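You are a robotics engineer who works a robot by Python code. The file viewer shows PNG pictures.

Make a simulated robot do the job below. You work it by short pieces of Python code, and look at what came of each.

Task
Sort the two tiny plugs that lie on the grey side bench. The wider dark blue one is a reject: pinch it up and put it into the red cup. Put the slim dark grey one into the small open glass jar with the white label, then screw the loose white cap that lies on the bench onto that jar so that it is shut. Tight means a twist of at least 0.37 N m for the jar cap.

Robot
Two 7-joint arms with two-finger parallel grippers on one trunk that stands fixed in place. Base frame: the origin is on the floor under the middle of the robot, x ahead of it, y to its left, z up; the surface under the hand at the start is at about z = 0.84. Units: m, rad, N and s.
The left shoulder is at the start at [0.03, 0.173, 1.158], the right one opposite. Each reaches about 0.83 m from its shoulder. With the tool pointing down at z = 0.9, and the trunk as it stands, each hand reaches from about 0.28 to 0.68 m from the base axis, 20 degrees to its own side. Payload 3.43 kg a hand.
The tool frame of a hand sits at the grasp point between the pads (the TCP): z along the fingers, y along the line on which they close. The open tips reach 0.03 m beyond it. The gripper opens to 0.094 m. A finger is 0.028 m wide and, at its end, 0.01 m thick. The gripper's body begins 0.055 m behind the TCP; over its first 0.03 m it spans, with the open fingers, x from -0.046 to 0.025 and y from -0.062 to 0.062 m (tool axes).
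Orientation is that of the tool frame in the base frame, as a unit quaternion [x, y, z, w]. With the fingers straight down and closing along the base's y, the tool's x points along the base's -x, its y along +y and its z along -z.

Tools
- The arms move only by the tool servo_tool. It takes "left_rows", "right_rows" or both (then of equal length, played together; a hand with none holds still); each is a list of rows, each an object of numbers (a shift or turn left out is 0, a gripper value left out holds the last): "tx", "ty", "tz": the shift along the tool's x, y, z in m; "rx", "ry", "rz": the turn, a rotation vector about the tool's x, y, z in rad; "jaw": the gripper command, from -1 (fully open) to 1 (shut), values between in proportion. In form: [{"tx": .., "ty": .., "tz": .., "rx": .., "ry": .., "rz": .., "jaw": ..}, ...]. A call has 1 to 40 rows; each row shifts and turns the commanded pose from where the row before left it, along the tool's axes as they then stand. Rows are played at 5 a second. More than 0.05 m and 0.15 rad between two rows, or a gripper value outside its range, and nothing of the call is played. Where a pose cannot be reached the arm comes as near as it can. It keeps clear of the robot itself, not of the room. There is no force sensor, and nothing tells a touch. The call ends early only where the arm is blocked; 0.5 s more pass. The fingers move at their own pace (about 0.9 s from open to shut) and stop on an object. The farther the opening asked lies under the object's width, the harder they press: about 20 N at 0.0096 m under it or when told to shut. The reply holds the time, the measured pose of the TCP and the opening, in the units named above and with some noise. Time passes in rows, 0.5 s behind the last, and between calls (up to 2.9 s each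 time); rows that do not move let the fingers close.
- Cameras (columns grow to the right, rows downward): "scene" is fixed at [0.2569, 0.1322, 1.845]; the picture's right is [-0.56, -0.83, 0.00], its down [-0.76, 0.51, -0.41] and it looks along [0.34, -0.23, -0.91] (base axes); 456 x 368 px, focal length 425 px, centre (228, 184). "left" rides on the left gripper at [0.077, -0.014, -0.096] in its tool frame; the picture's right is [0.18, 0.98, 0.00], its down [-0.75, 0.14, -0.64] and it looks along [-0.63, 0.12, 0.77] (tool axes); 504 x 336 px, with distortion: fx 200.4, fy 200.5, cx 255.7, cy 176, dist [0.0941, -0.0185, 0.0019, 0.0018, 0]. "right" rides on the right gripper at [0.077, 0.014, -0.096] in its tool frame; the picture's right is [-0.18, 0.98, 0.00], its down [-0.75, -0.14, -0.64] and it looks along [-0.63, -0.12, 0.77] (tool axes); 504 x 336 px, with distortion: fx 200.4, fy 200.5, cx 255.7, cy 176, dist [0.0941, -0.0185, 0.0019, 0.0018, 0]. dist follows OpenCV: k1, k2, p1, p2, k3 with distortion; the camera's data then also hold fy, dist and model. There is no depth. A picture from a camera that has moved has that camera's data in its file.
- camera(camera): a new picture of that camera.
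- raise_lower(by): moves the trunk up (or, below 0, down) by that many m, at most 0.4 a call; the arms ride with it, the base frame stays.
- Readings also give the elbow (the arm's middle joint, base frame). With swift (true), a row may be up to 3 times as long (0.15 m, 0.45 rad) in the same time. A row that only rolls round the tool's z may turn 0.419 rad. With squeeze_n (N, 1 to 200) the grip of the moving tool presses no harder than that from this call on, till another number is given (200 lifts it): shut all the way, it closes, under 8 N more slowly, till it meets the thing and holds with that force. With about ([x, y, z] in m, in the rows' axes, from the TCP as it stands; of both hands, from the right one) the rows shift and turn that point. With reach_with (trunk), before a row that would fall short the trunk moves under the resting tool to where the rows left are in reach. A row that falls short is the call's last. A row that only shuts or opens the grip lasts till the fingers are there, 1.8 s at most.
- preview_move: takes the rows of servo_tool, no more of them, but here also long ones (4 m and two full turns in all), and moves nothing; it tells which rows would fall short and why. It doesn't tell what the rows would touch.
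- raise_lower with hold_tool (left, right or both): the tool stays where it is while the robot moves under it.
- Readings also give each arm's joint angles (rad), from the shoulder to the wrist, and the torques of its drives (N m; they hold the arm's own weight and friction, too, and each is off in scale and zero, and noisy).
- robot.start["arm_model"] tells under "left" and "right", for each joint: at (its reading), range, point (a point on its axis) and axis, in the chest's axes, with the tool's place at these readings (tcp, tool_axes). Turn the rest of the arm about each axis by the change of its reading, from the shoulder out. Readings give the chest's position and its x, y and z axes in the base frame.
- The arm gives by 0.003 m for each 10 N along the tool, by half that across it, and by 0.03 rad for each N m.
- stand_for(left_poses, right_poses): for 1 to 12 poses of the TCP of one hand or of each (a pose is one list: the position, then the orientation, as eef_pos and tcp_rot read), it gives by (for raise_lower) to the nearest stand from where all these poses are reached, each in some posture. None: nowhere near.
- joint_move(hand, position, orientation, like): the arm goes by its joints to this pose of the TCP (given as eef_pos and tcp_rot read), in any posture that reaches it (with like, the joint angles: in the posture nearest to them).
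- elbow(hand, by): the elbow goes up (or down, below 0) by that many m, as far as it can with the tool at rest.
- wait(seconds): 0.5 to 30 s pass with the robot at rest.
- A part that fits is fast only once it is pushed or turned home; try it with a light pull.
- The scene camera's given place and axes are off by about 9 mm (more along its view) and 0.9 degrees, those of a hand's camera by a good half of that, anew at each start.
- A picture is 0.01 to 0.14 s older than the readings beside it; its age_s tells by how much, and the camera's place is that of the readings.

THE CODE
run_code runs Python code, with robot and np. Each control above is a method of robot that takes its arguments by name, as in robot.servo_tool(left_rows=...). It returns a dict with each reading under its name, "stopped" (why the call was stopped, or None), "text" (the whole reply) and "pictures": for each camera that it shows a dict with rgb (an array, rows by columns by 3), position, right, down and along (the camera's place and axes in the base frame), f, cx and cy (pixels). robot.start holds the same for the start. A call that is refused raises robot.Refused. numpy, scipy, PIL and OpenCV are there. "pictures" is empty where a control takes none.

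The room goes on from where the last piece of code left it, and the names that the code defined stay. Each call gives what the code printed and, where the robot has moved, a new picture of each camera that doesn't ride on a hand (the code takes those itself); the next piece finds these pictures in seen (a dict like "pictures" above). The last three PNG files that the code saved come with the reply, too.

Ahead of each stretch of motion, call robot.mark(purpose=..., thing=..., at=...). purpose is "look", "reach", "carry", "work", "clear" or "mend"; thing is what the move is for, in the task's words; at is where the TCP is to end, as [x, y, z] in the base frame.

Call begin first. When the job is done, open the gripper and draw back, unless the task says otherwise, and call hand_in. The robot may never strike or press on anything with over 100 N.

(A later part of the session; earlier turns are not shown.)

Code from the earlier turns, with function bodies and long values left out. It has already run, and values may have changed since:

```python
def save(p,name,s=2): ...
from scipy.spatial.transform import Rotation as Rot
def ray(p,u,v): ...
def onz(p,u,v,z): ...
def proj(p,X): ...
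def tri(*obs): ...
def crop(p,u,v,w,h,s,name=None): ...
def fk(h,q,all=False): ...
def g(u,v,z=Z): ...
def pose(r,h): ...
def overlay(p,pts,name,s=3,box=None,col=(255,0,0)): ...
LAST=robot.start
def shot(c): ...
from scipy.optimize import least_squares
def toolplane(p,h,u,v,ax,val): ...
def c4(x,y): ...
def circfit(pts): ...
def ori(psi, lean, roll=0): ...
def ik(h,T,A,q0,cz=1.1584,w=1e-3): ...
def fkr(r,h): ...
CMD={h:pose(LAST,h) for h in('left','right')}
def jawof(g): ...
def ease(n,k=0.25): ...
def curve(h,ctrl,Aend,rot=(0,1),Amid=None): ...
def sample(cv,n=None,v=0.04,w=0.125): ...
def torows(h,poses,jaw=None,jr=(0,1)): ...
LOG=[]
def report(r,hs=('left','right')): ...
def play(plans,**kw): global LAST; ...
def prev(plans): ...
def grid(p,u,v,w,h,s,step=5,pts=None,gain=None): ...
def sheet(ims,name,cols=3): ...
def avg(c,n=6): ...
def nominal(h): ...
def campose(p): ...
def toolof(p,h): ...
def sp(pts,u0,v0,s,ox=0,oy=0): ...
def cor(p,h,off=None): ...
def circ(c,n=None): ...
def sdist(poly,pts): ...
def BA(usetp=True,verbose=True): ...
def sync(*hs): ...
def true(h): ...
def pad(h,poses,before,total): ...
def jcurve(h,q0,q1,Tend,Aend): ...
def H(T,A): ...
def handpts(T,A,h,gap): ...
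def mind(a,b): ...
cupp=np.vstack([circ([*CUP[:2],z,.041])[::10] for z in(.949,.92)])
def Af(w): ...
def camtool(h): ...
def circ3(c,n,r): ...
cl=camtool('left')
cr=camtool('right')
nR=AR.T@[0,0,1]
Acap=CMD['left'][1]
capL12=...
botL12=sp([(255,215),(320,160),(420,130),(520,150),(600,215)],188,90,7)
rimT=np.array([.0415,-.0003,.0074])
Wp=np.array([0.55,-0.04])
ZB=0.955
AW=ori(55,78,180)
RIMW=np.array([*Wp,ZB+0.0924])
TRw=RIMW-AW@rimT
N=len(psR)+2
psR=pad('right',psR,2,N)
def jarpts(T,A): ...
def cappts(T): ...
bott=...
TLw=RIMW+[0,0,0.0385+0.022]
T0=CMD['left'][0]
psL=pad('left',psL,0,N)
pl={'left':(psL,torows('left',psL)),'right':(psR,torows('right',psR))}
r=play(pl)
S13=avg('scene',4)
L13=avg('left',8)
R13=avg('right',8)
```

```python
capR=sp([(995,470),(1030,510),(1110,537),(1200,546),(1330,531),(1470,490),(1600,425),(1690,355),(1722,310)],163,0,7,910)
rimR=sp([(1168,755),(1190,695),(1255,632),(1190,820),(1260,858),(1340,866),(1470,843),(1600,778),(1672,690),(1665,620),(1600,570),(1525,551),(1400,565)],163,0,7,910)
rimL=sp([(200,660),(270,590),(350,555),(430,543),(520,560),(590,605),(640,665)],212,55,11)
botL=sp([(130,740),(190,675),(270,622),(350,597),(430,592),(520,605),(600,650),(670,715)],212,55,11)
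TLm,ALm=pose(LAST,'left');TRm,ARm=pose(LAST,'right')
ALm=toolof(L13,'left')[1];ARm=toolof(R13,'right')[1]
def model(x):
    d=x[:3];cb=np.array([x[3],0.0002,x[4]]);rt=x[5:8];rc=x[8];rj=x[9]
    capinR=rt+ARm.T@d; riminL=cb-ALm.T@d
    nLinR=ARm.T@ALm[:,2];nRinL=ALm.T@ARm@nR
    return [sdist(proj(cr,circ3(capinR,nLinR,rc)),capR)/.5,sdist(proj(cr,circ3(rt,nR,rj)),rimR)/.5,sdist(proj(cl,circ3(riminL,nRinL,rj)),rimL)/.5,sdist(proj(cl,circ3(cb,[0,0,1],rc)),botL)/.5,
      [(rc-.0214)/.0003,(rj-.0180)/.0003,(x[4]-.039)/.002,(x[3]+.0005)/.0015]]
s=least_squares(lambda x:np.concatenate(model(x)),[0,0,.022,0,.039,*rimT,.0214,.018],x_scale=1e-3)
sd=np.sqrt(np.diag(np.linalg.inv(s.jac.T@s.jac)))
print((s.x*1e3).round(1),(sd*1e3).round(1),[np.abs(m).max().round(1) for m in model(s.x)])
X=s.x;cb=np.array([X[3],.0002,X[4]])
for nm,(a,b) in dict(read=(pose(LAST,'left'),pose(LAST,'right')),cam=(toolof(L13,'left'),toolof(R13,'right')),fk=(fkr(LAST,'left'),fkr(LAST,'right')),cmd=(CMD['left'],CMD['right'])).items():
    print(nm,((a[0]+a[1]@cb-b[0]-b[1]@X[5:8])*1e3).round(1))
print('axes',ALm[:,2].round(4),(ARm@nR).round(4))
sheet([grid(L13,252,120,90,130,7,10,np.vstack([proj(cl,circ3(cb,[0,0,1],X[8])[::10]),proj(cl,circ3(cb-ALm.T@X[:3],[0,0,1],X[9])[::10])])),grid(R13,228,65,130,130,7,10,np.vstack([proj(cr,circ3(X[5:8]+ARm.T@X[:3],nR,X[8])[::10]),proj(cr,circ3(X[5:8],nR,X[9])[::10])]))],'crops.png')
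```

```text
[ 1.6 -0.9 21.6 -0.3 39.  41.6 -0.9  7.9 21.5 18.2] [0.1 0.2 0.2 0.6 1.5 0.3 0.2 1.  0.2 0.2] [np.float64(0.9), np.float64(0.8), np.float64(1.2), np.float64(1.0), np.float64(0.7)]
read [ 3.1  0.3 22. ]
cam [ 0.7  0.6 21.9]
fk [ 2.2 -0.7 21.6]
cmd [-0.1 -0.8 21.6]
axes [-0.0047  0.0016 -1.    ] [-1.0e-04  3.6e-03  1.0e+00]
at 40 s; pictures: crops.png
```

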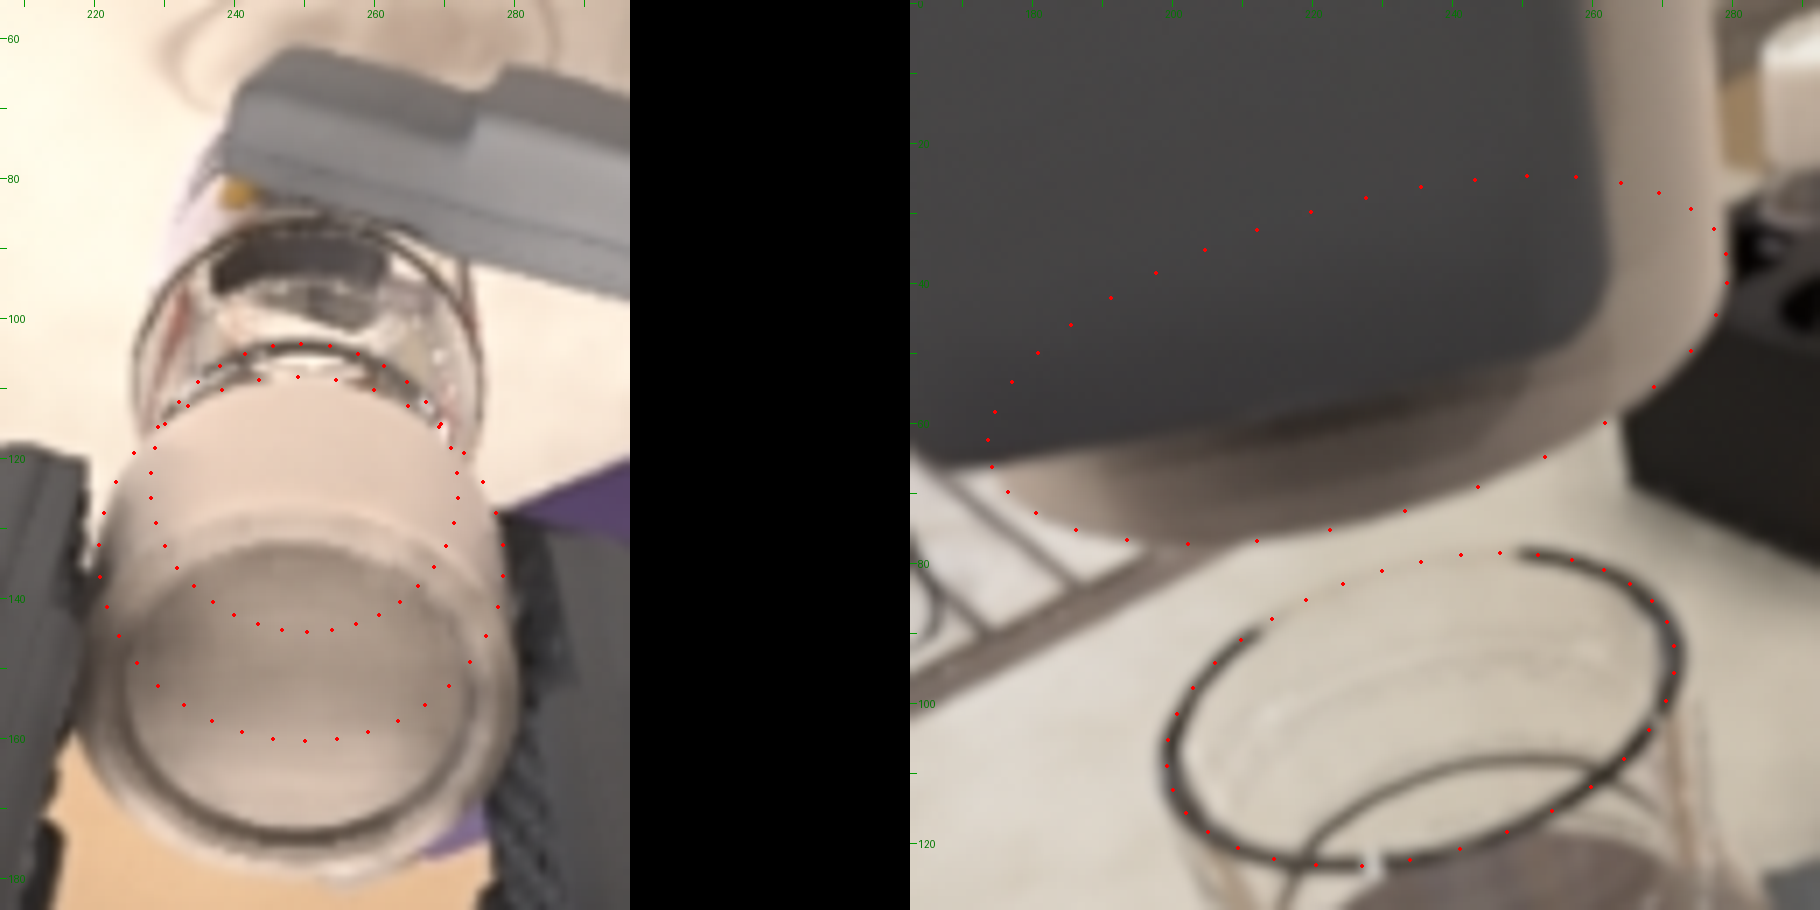

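View /workdir/runs/start0/crops.png

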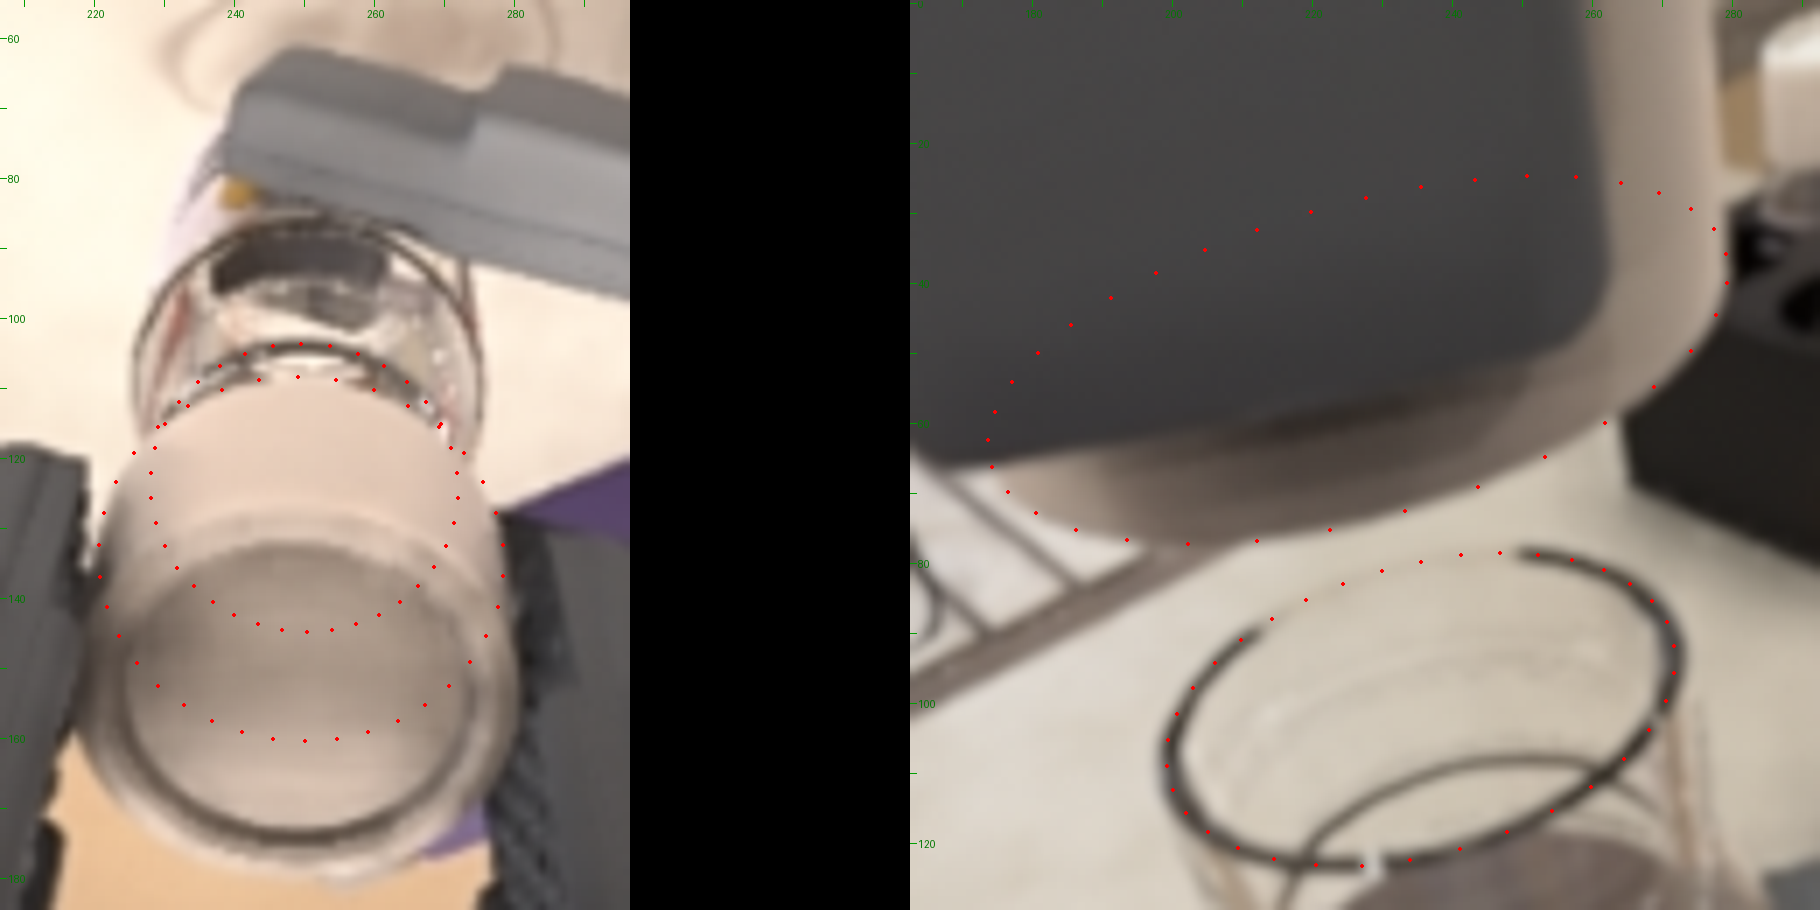

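```python
def rel(r):
    a=fkr(r,'left');b=fkr(r,'right');return ((a[0]+a[1]@cb-b[0]-b[1]@X[5:8])-RB)*1e3
RB=np.zeros(3);RB=rel(LAST)/1e3-X[:3]
def status(r):
    print('cap-rim mm',rel(r).round(1),'| fk err L',((fkr(r,'left')[0]-CMD['left'][0])*1e3).round(1),'R',((fkr(r,'right')[0]-CMD['right'][0])*1e3).round(1),'| R tau',r['right_joint torques'],'gap',r['right_finger_gap'],
      'R rot',Rot.from_matrix(fkr(r,'right')[1]@CMD['right'][1].T).as_rotvec().round(4),'L rot',Rot.from_matrix(fkr(r,'left')[1]@CMD['left'][1].T).as_rotvec().round(4))
status(LAST)
T0=CMD['left'][0];T1=T0+[-0.0016,0.0009,-0.0256]
ps=sample(curve('left',[T1+[0,0,0.018],T1],Acap),n=6)
robot.mark(purpose='carry',thing='loose white cap',at=[float(x) for x in T1+[0,0,-0.009]])
r=play({'left':(ps,torows('left',ps))});status(r)
L14=avg('left',4);R14=avg('right',4)
def ov(Lp,Rp,r,name='crops.png'):
    d=rel(r)/1e3;AL_=fkr(r,'left')[1];AR_=fkr(r,'right')[1]
    sheet([grid(Lp,252,130,120,130,7,10,np.vstack([proj(cl,circ3(cb,[0,0,1],X[8])[::10])])),grid(Rp,240,130,180,182,5,10,np.vstack([proj(cr,circ3(X[5:8]+AR_.T@d,nR,X[8])[::10]),proj(cr,circ3(X[5:8]-0.0924*nR,nR,.0215)[::10])]))],name)
ov(L14,R14,r)
```

```text
cap-rim mm [ 1.6 -0.9 21.6] | fk err L [ 2.5 -0.1  0.3] R [-0.1 -0.2  0.3] | R tau [-4.74, -13.69, 8.4, -0.6, 0.21, 1.36, 0.14] gap 0.0461 R rot [-0.003   0.0009 -0.    ] L rot [0.0018 0.0057 0.0024]
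t 41.4 stopped None chest z 1.1576
left [ 0.5521 -0.0393  1.0805] err mm [ 3.7 -0.2 -1.8] rot err [-0.004 -0.005 -0.003] gap 0.0426 
  q [-0.808, 1.164, -0.894, 1.002, 0.478, 1.337, 2.684] tau [-6.16, -22.41, -3.67, -3.2, 0.1, -0.13, -0.04]
cap-rim mm [-0.2 -0.  -3.9] | fk err L [1.8 0.4 0.3] R [-0.4  0.3  0.2] | R tau [-5.57, -12.91, 8.08, -0.86, 0.16, 1.29, 0.06] gap 0.0461 R rot [-0.0032 -0.0005  0.0013] L rot [0.0016 0.0047 0.0038]
at 41 s; pictures: scene, crops.png
```

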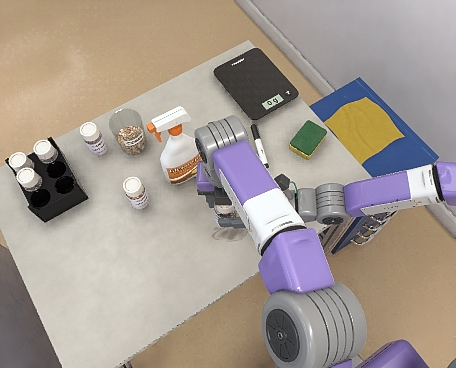

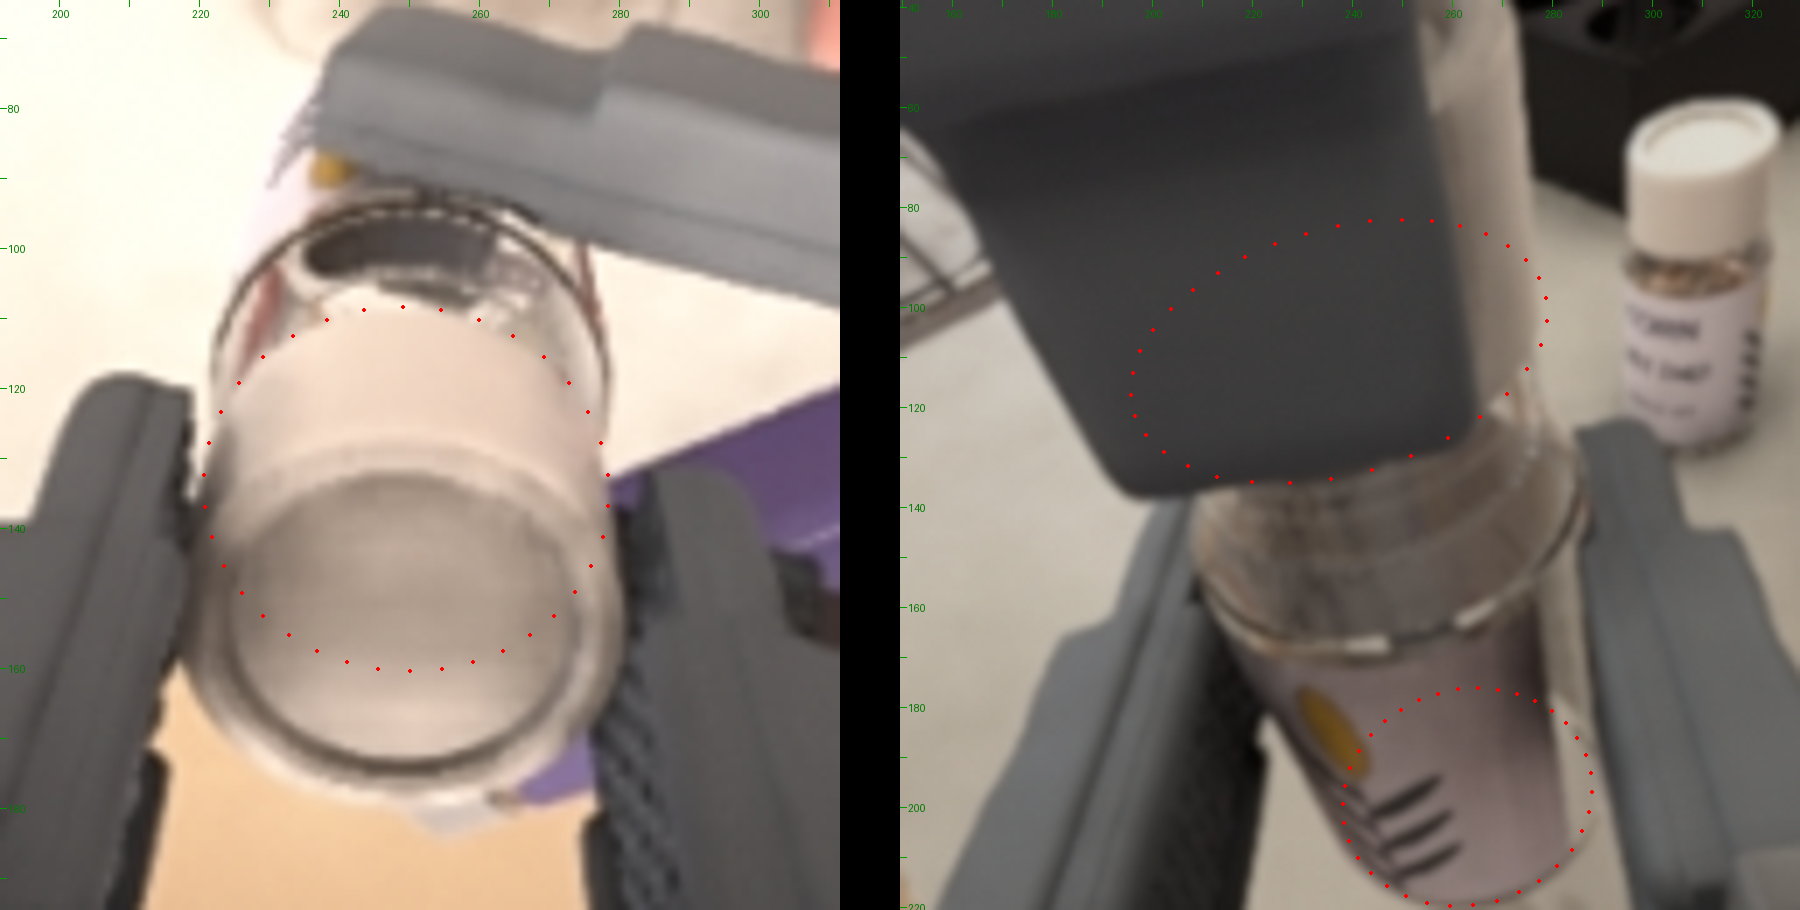

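```python
tau0=np.mean([LOG[-1]['right_joint torques'],LOG[-2]['right_joint torques']],0)
def fz(r):
    T,A,pts,ax=fk('right',r['right_joint angles'],True);p=T+A@X[5:8]
    J=np.array([np.cross(a,p-q)[2] for a,q in zip(ax,pts)]);d=np.array(r['right_joint torques'])-tau0;w=1/np.array([.4,.4,.3,.2,.06,.06,.06])**2
    return float((w*J*d).sum()/(w*J*J).sum())
T0=CMD['left'][0]
ps=sample(curve('left',[T0+[0,0,-0.009]],Acap),n=4)
robot.mark(purpose='work',thing='white cap onto the jar',at=[float(x) for x in T0+[0,0,-0.009]])
r=play({'left':(ps,torows('left',ps))});status(r);print('down force',fz(r))
L15=avg('left',4);R15=avg('right',4);ov(L15,R15,r)
```

```text
t 42.5 stopped None chest z 1.1576
left [ 0.5508 -0.0388  1.0738] err mm [2.4 0.3 0.5] rot err [-0.005 -0.003 -0.003] gap 0.0426 
  q [-0.806, 1.171, -0.887, 1.016, 0.483, 1.314, 2.679] tau [-6.27, -23.01, -3.8, -2.88, -0.08, -0.06, -0.07]
cap-rim mm [  0.3  -0.7 -11.4] | fk err L [ 2.3 -0.6  0.9] R [-0.4 -0.3 -0.7] | R tau [-5.04, -14.16, 8.42, -1.01, 0.28, 1.3, 0.11] gap 0.0461 R rot [-0.0023  0.0008  0.0001] L rot [-0.0026  0.0035  0.0024]
down force 0.05801156450849118
at 43 s; pictures: scene, crops.png
```

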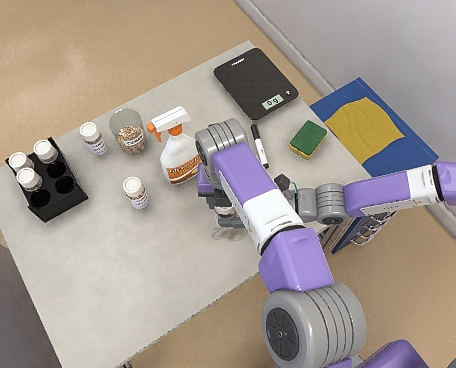

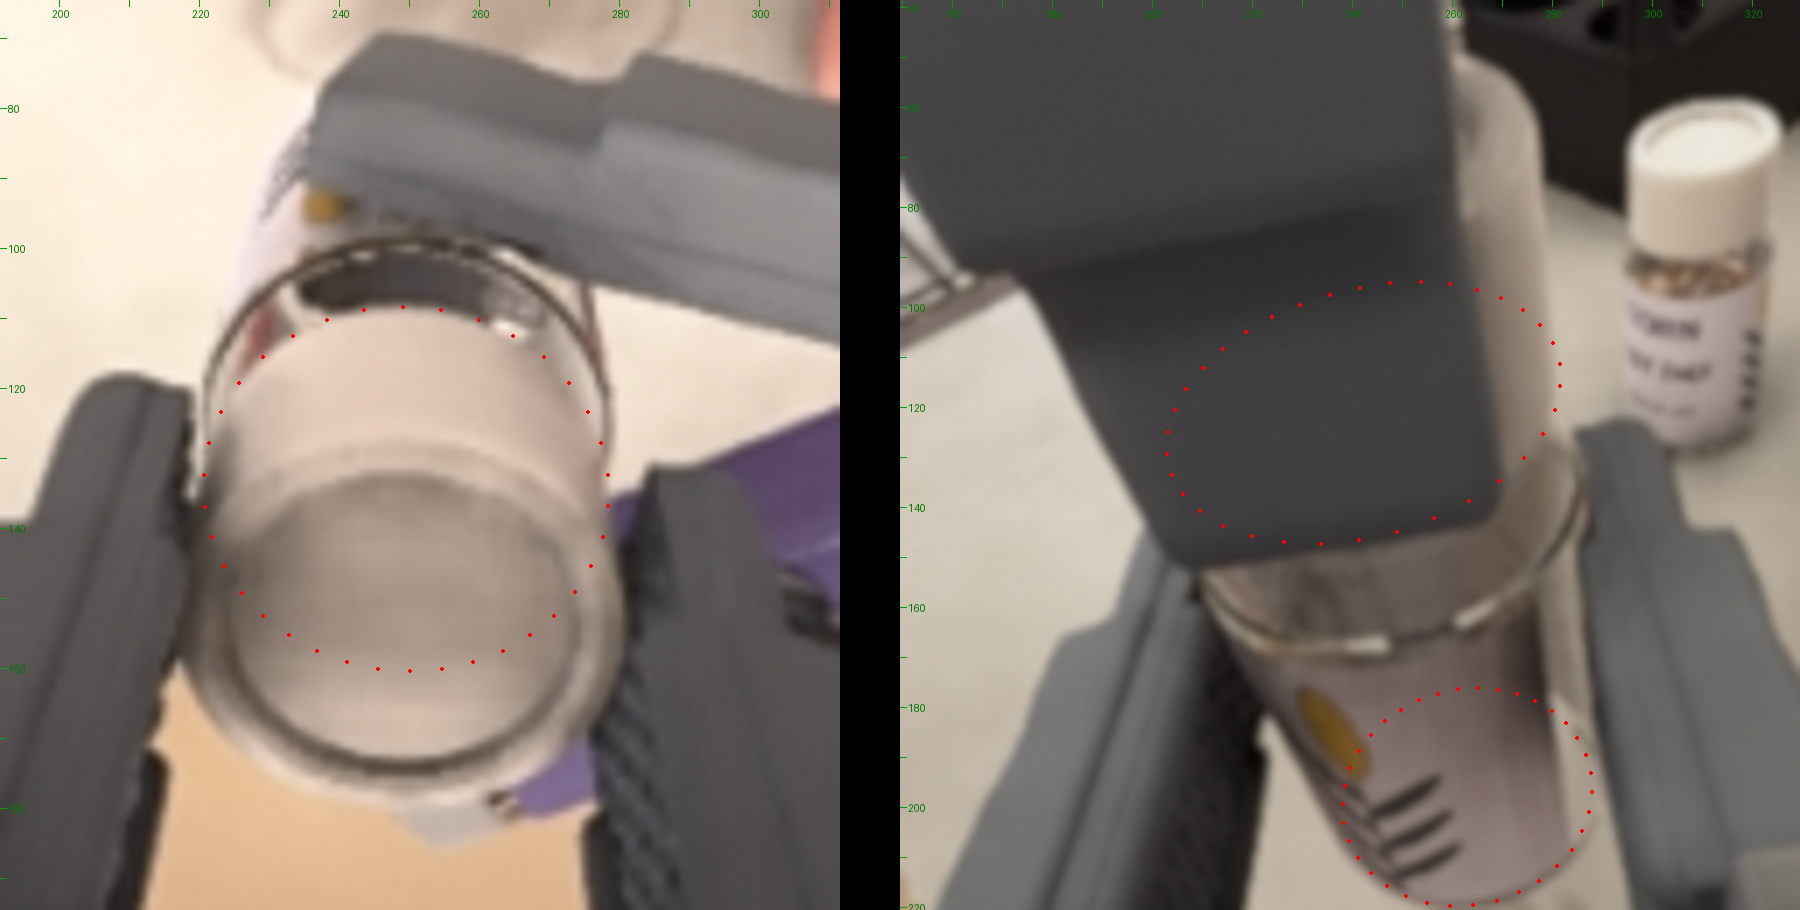

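```python
T0=CMD['left'][0]
ps=sample(curve('left',[T0+[0,0,-0.003]],Acap),n=2)
r=play({'left':(ps,torows('left',ps))});status(r);print('down force',fz(r))
L16=avg('left',4);R16=avg('right',4);ov(L16,R16,r)
```

```text
t 43.2 stopped None chest z 1.1576
left [ 0.5513 -0.0402  1.0715] err mm [ 2.9 -1.1  1.2] rot err [-0.004 -0.001 -0.003] gap 0.0426 
  q [-0.805, 1.173, -0.887, 1.019, 0.485, 1.311, 2.677] tau [-4.89, -20.08, -2.98, -1.9, 0.04, 0.12, -0.12]
cap-rim mm [  0.6  -0.4 -11.9] | fk err L [ 2.3 -0.1  1.9] R [-0.9 -0.2 -2.1] | R tau [-5.71, -14.58, 10.58, -1.68, 0.3, 2.48, 0.1] gap 0.0461 R rot [-0.0037  0.0013  0.0011] L rot [-0.0028  0.005   0.0027]
down force 5.281436753170315
at 43 s; pictures: scene, crops.png
```

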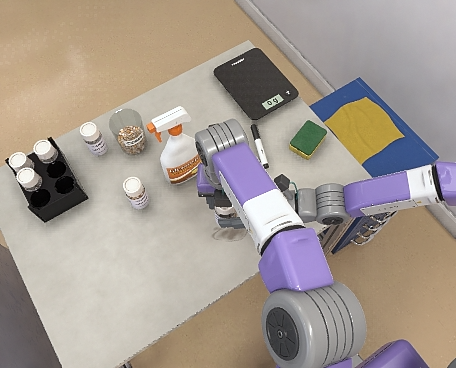

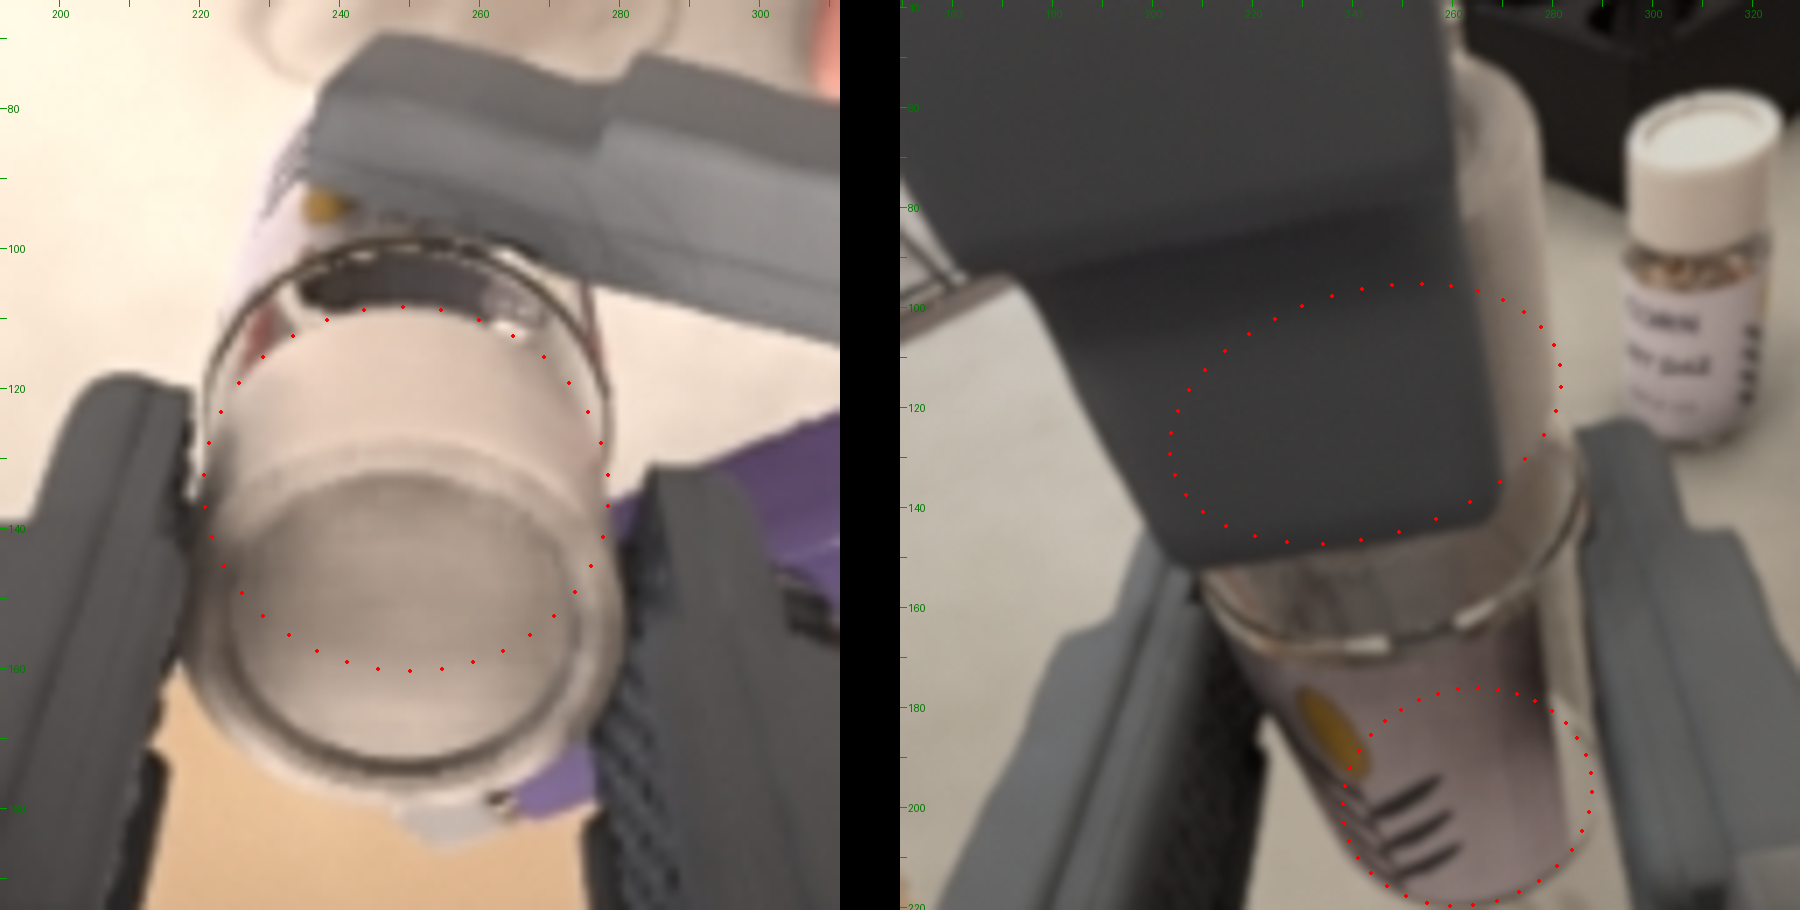

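```python
def housing(T,A,h,a=.0135,d0=-.028,d1=.0):
    Rm=nominal(h)[1];c=camtool(h)['position']
    return T+np.array([c+Rm@[x,y,d] for x in np.linspace(-a,a,4) for y in np.linspace(-a,a,4) for d in np.linspace(d0,d1,4)])@A.T
L16c=cor(L16,'left');TLn,ALn=toolof(L16,'left');TRn,ARn=toolof(R16,'right')
hp=housing(TRn,ARn,'right')
grid(L16,420,190,168,140,6,10,proj(L16c,hp)).save('crops.png')
print('top of right housing',hp[:,2].max(),'bottom of left housing',housing(TLn,ALn,'left')[:,2].min()-0.004)
print([round(float(mind(hp,handpts(TLn-[0,0,.004],ALn@Rot.from_rotvec([0,0,a]).as_matrix(),'left',.043))),3) for a in np.arange(0,5.6,.25)])
prev({'left':([],[{'rz':0.3}]*18)})
```

```text
top of right housing 1.130823012709908 bottom of left housing 1.154359812378852
[0.036, 0.032, 0.032, 0.039, 0.04, 0.031, 0.025, 0.026, 0.03, 0.037, 0.031, 0.032, 0.036, 0.034, 0.031, 0.034, 0.038, 0.036, 0.039, 0.039, 0.036, 0.038, 0.034]
every row is in reach
at 43 s; pictures: scene, crops.png
```

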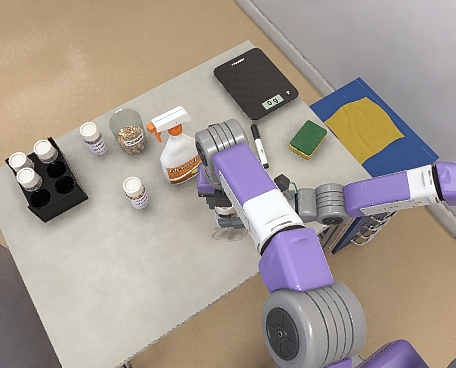

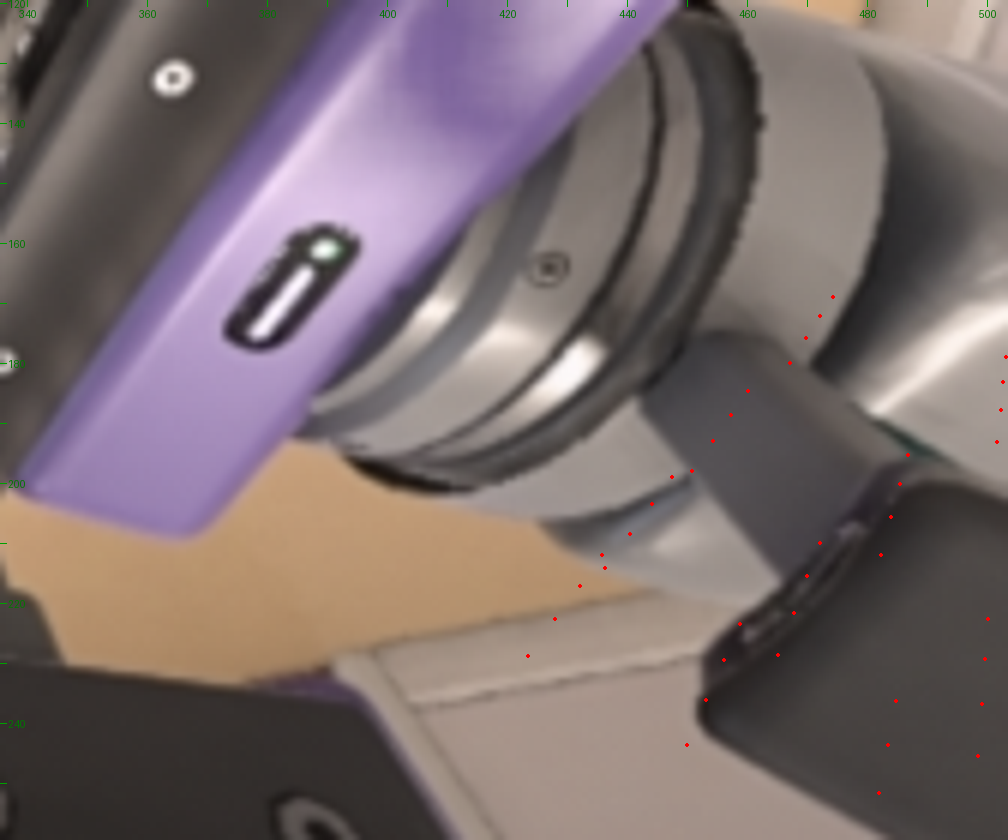

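View /workdir/runs/start0/crops.png

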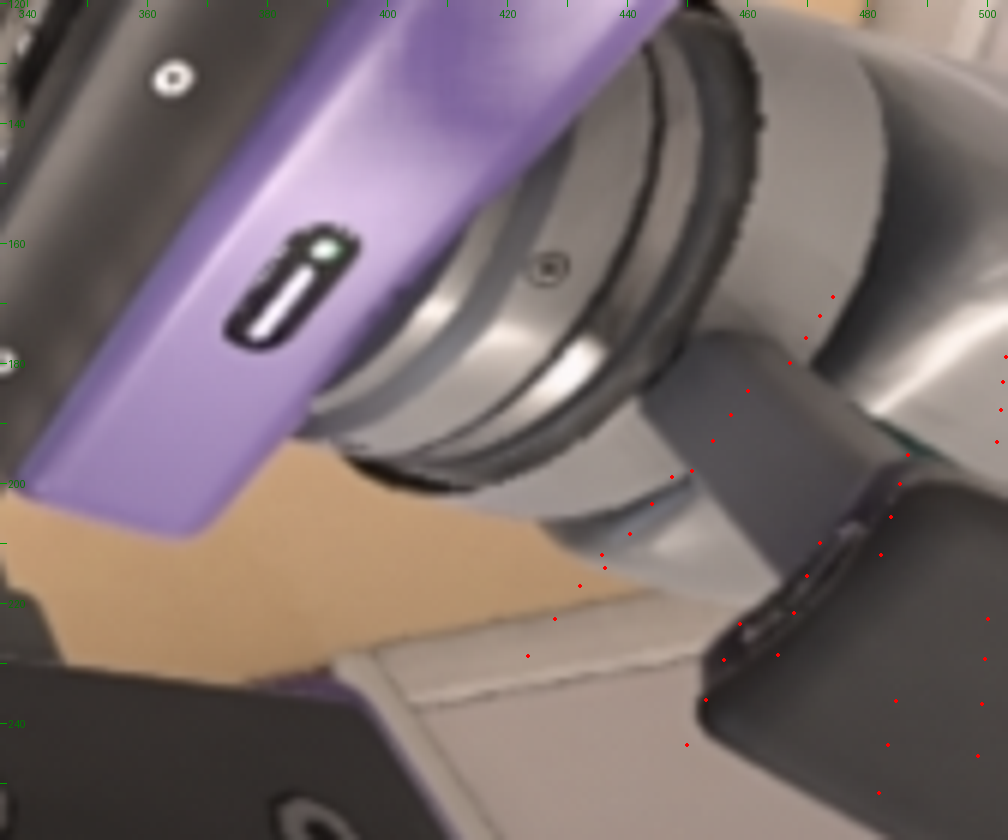

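```python
TURN=0.
def turn(steps,dz=0):
    global TURN
    T,A=CMD['left'];ps=[]
    for a in steps:
        A=A@Rot.from_rotvec([0,0,a]).as_matrix();T=T+[0,0,dz/len(steps)];ps.append((T,A))
    rows=[{'rz':float(a)} if dz==0 else {'rz':float(a),'tz':float(-dz/len(steps))} for a in steps]
    r=play({'left':(ps,rows)});TURN+=sum(steps);status(r);print('turned',round(TURN,2),'down force',round(fz(r),1));return r
robot.mark(purpose='work',thing='white cap, screw onto the jar',at=[float(x) for x in CMD['left'][0]])
r=turn([.1,.2]+[.3]*10+[.2])
L17=avg('left',4);R17=avg('right',4);ov(L17,R17,r)
```

```text
t 46.1 stopped None chest z 1.1579
left [ 0.5515 -0.0401  1.0712] err mm [ 3.1 -1.   0.9] rot err [-0.003  0.004 -0.009] gap 0.0426 
  q [-0.517, 1.021, -0.176, 1.018, -0.18, 1.262, -0.483] tau [-5.61, -21.41, 0.13, -3.35, 0.04, -0.05, -0.12]
cap-rim mm [  0.6  -0.3 -13.2] | fk err L [ 2.2 -0.5  2.3] R [-0.4 -0.2 -0.4] | R tau [-7.05, -14.22, 9.33, -0.88, -0.15, 1.59, -0.14] gap 0.0461 R rot [ 0.0015  0.0064 -0.0014] L rot [0.0033 0.003  0.0046]
turned 3.5 down force 1.6
at 46 s; pictures: scene, crops.png
```

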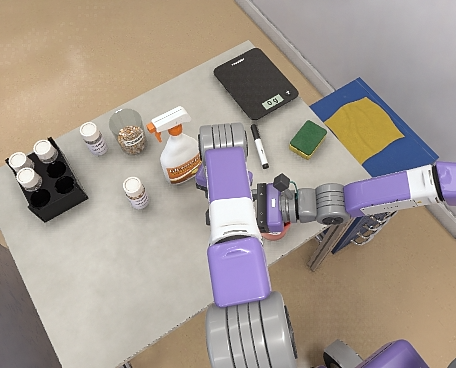

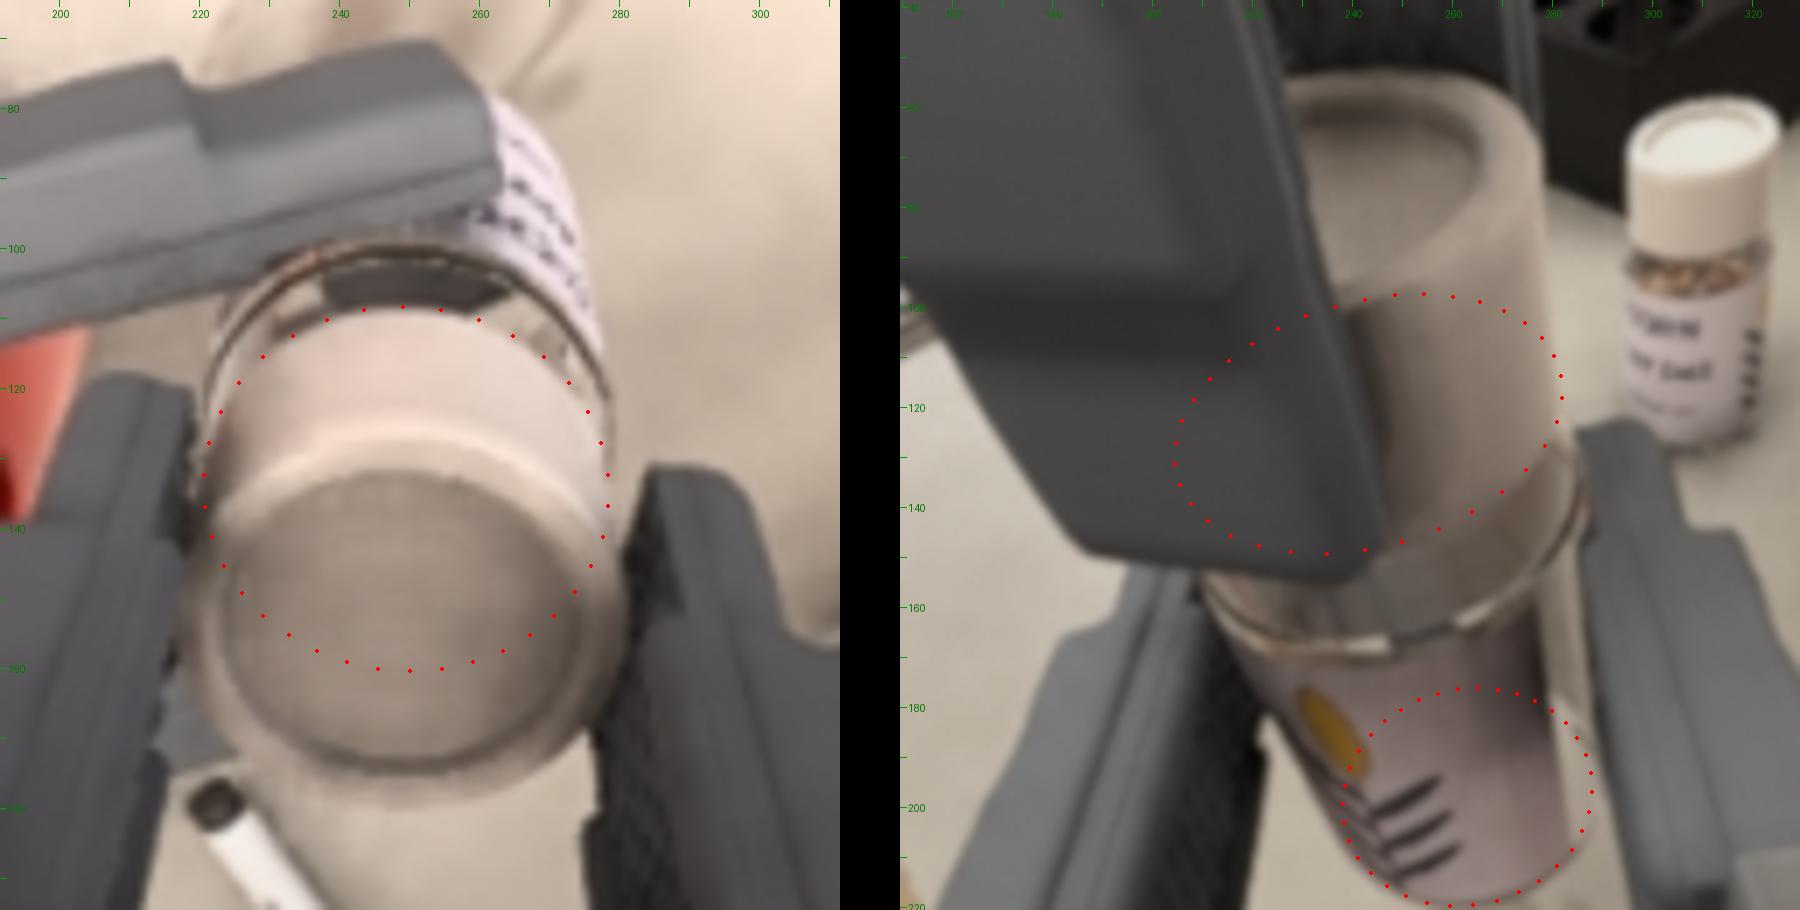

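```python
r=turn([.2,.3,.3,.2])
while -r['left_joint torques'][6]<0.25 and r['left_joint angles'][6]>-2.55 and not r['stopped']:
    r=turn([.15,.15],dz=-0.0003)
L18=avg('left',4);R18=avg('right',4);ov(L18,R18,r);print(r['text'])
```

```text
t 47.2 stopped None chest z 1.1579
left [ 0.5505 -0.0394  1.0708] err mm [ 2.1 -0.3  0.5] rot err [ 0.006  0.002 -0.001] gap 0.0426 
  q [-0.417, 1.018, 0.033, 1.018, -0.361, 1.285, -1.396] tau [-5.87, -22.42, 0.94, -2.52, 0.1, -0.06, -0.12]
cap-rim mm [  0.4   0.2 -15.2] | fk err L [ 2.5 -0.   0.2] R [-0.2 -0.3 -0.5] | R tau [-6.38, -14.08, 9.31, -0.39, -0.21, 1.84, -0.13] gap 0.0461 R rot [ 0.0017  0.0066 -0.0014] L rot [0.0045 0.0053 0.0017]
turned 4.5 down force 2.4
t 47.9 stopped None chest z 1.1579
left [ 0.5503 -0.0392  1.0706] err mm [ 1.9 -0.1  0.6] rot err [-0.001 -0.003  0.001] gap 0.0426 
  q [-0.387, 1.016, 0.096, 1.025, -0.412, 1.286, -1.674] tau [-5.94, -21.86, 1.25, -2.55, 0.09, -0.13, -0.1]
cap-rim mm [  0.5  -0.9 -15.3] | fk err L [ 2.3 -0.6  0.6] R [-0.4 -0.3 -0.4] | R tau [-6.44, -14.4, 9.79, -0.73, 0.02, 1.89, -0.12] gap 0.0461 R rot [-0.0006  0.0032 -0.0005] L rot [-0.0013  0.0016 -0.0028]
turned 4.8 down force 2.8
t 48.7 stopped None chest z 1.1579
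left [ 0.5503 -0.0392  1.0705] err mm [ 1.9 -0.1  0.8] rot err [ 0.001 -0.002  0.   ] gap 0.0426 
  q [-0.36, 1.021, 0.155, 1.021, -0.461, 1.302, -1.951] tau [-5.69, -21.45, 1.36, -2.95, 0.09, 0.1, -0.15]
cap-rim mm [ -0.1  -0.9 -15.2] | fk err L [ 2.1 -1.   1. ] R [-0.3 -0.4 -0.5] | R tau [-6.84, -14.89, 9.33, -1.61, -0.02, 1.73, -0.12] gap 0.0461 R rot [ 0.0006  0.0049 -0.001 ] L rot [-0.      0.0048 -0.0033]
turned 5.1 down force 2.2
t 49.5 stopped None chest z 1.1579
left [ 0.551  -0.0389  1.0705] err mm [2.6 0.2 1.1] rot err [-0.004 -0.001  0.002] gap 0.0426 
  q [-0.33, 1.019, 0.213, 1.031, -0.51, 1.304, -2.224] tau [-5.87, -21.34, 1.39, -2.52, 0.16, 0.26, -0.15]
cap-rim mm [  0.5  -0.1 -14.9] | fk err L [2.1 0.4 1.6] R [-0.6 -0.2 -0.3] | R tau [-5.04, -14.58, 9.31, -1.88, 0.26, 1.8, -0.01] gap 0.0461 R rot [-0.0024  0.0006  0.0001] L rot [-0.0039 -0.0002  0.0007]
turned 5.4 down force 2.3
t 50.2 stopped None chest z 1.1579
left [ 0.5515 -0.0393  1.0703] err mm [ 3.1 -0.2  1.2] rot err [-0.002 -0.002 -0.008] gap 0.0426 
  q [-0.307, 1.03, 0.267, 1.021, -0.555, 1.325, -2.498] tau [-5.3, -21.25, 1.63, -2.52, 0.04, 0.29, -0.13]
cap-rim mm [  0.3  -1.3 -15.5] | fk err L [ 2.3 -0.3  1.7] R [-0.5  0.7 -0.1] | R tau [-6.12, -14.58, 9.44, -2.15, 0.08, 1.76, -0.13] gap 0.0461 R rot [0.0005 0.0041 0.0009] L rot [-0.001   0.0043  0.0069]
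turned 5.7 down force 2.3
t 50.9 stopped None chest z 1.1579
left [ 0.5514 -0.0391  1.0706] err mm [3.  0.  1.8] rot err [-0.004  0.001 -0.013] gap 0.0426 
  q [-0.281, 1.035, 0.321, 1.025, -0.6, 1.332, -2.772] tau [-5.2, -22.22, 1.7, -1.69, 0.01, 0.51, -0.54]
cap-rim mm [  0.6  -0.9 -15.6] | fk err L [ 2.6 -0.4  1.5] R [-0.5  0.1 -0.4] | R tau [-4.78, -14.18, 9.91, -2.45, 0.2, 1.77, 0.04] gap 0.0461 R rot [-0.0014  0.0029 -0.0061] L rot [-0.0036  0.0019  0.012 ]
turned 6.0 down force 2.4
time: 50.9
left_eef_pos: [0.5514, -0.0391, 1.0706]
left_tcp_rot: [0.988, -0.157, 0.0, 0.002]
left_finger_gap: 0.0426
left_joint angles: [-0.281, 1.035, 0.321, 1.025, -0.6, 1.332, -2.772]
left_joint torques: [-5.2, -22.22, 1.7, -1.69, 0.01, 0.51, -0.54]
left_elbow: [0.3084, 0.1323, 1.3173]
right_eef_pos: [0.541, -0.0544, 1.0079]
right_tcp_rot: [0.692, 0.357, 0.558, -0.288]
right_finger_gap: 0.0461
right_joint angles: [0.803, 1.079, 0.784, 1.932, 1.642, 0.368, -0.024]
right_joint torques: [-4.78, -14.18, 9.91, -2.45, 0.2, 1.77, 0.04]
right_elbow: [0.2531, -0.4007, 1.2126]
left joints allow a turn about the tool's z of: [0.349, -6.283]
trunk travel left (down, up): [-0.275, 0.135]
chest position: [-0.0002, 0.0001, 1.1579]
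chest axes: [[1.0, 0.0, -0.0001], [0.0, 1.0, 0.0001], [0.0001, -0.0001, 1.0]]
at 51 s; pictures: scene, crops.png
```

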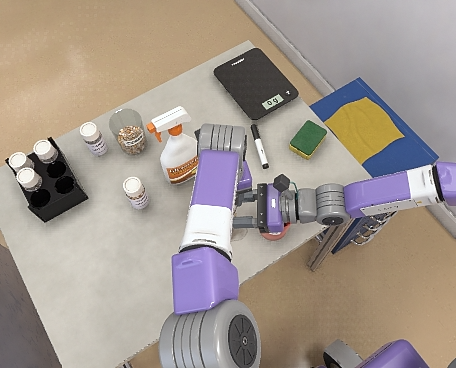

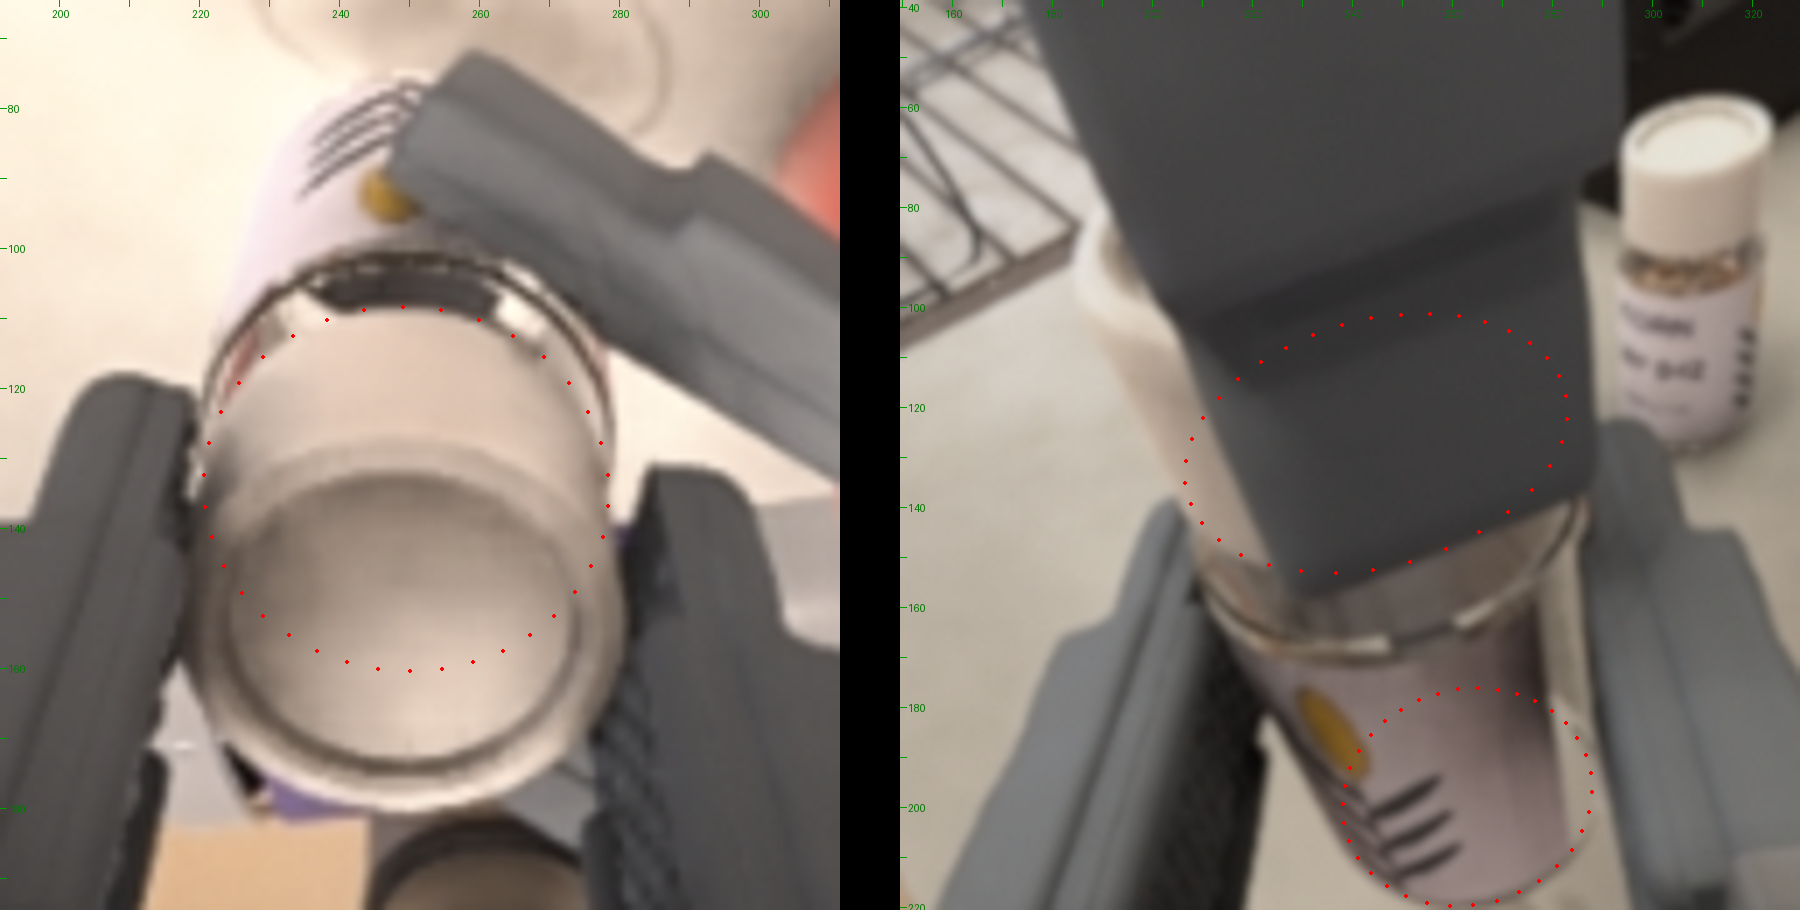

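```python
r=turn([.04,.04])
L19=avg('left',4);R19=avg('right',4)
sheet([grid(R18,250,180,110,100,7,10),grid(R19,250,180,110,100,7,10)],'crops.png')
```

```text
t 51.5 stopped None chest z 1.1579
left [ 0.5516 -0.0394  1.0705] err mm [ 3.2 -0.3  1.7] rot err [-0.002 -0.002 -0.019] gap 0.0426 
  q [-0.278, 1.04, 0.333, 1.019, -0.613, 1.339, -2.84] tau [-5.81, -20.97, 1.54, -2.0, -0.09, 0.53, -0.65]
cap-rim mm [  0.1   0.1 -15.3] | fk err L [ 3.1 -0.7  1.6] R [ 0.4 -1.  -0.5] | R tau [-4.98, -14.22, 9.68, -2.27, 0.12, 1.99, -0.05] gap 0.0461 R rot [-0.003   0.002  -0.0121] L rot [-0.0007  0.0011  0.0188]
turned 6.08 down force 3.1
at 51 s; pictures: scene, crops.png
```

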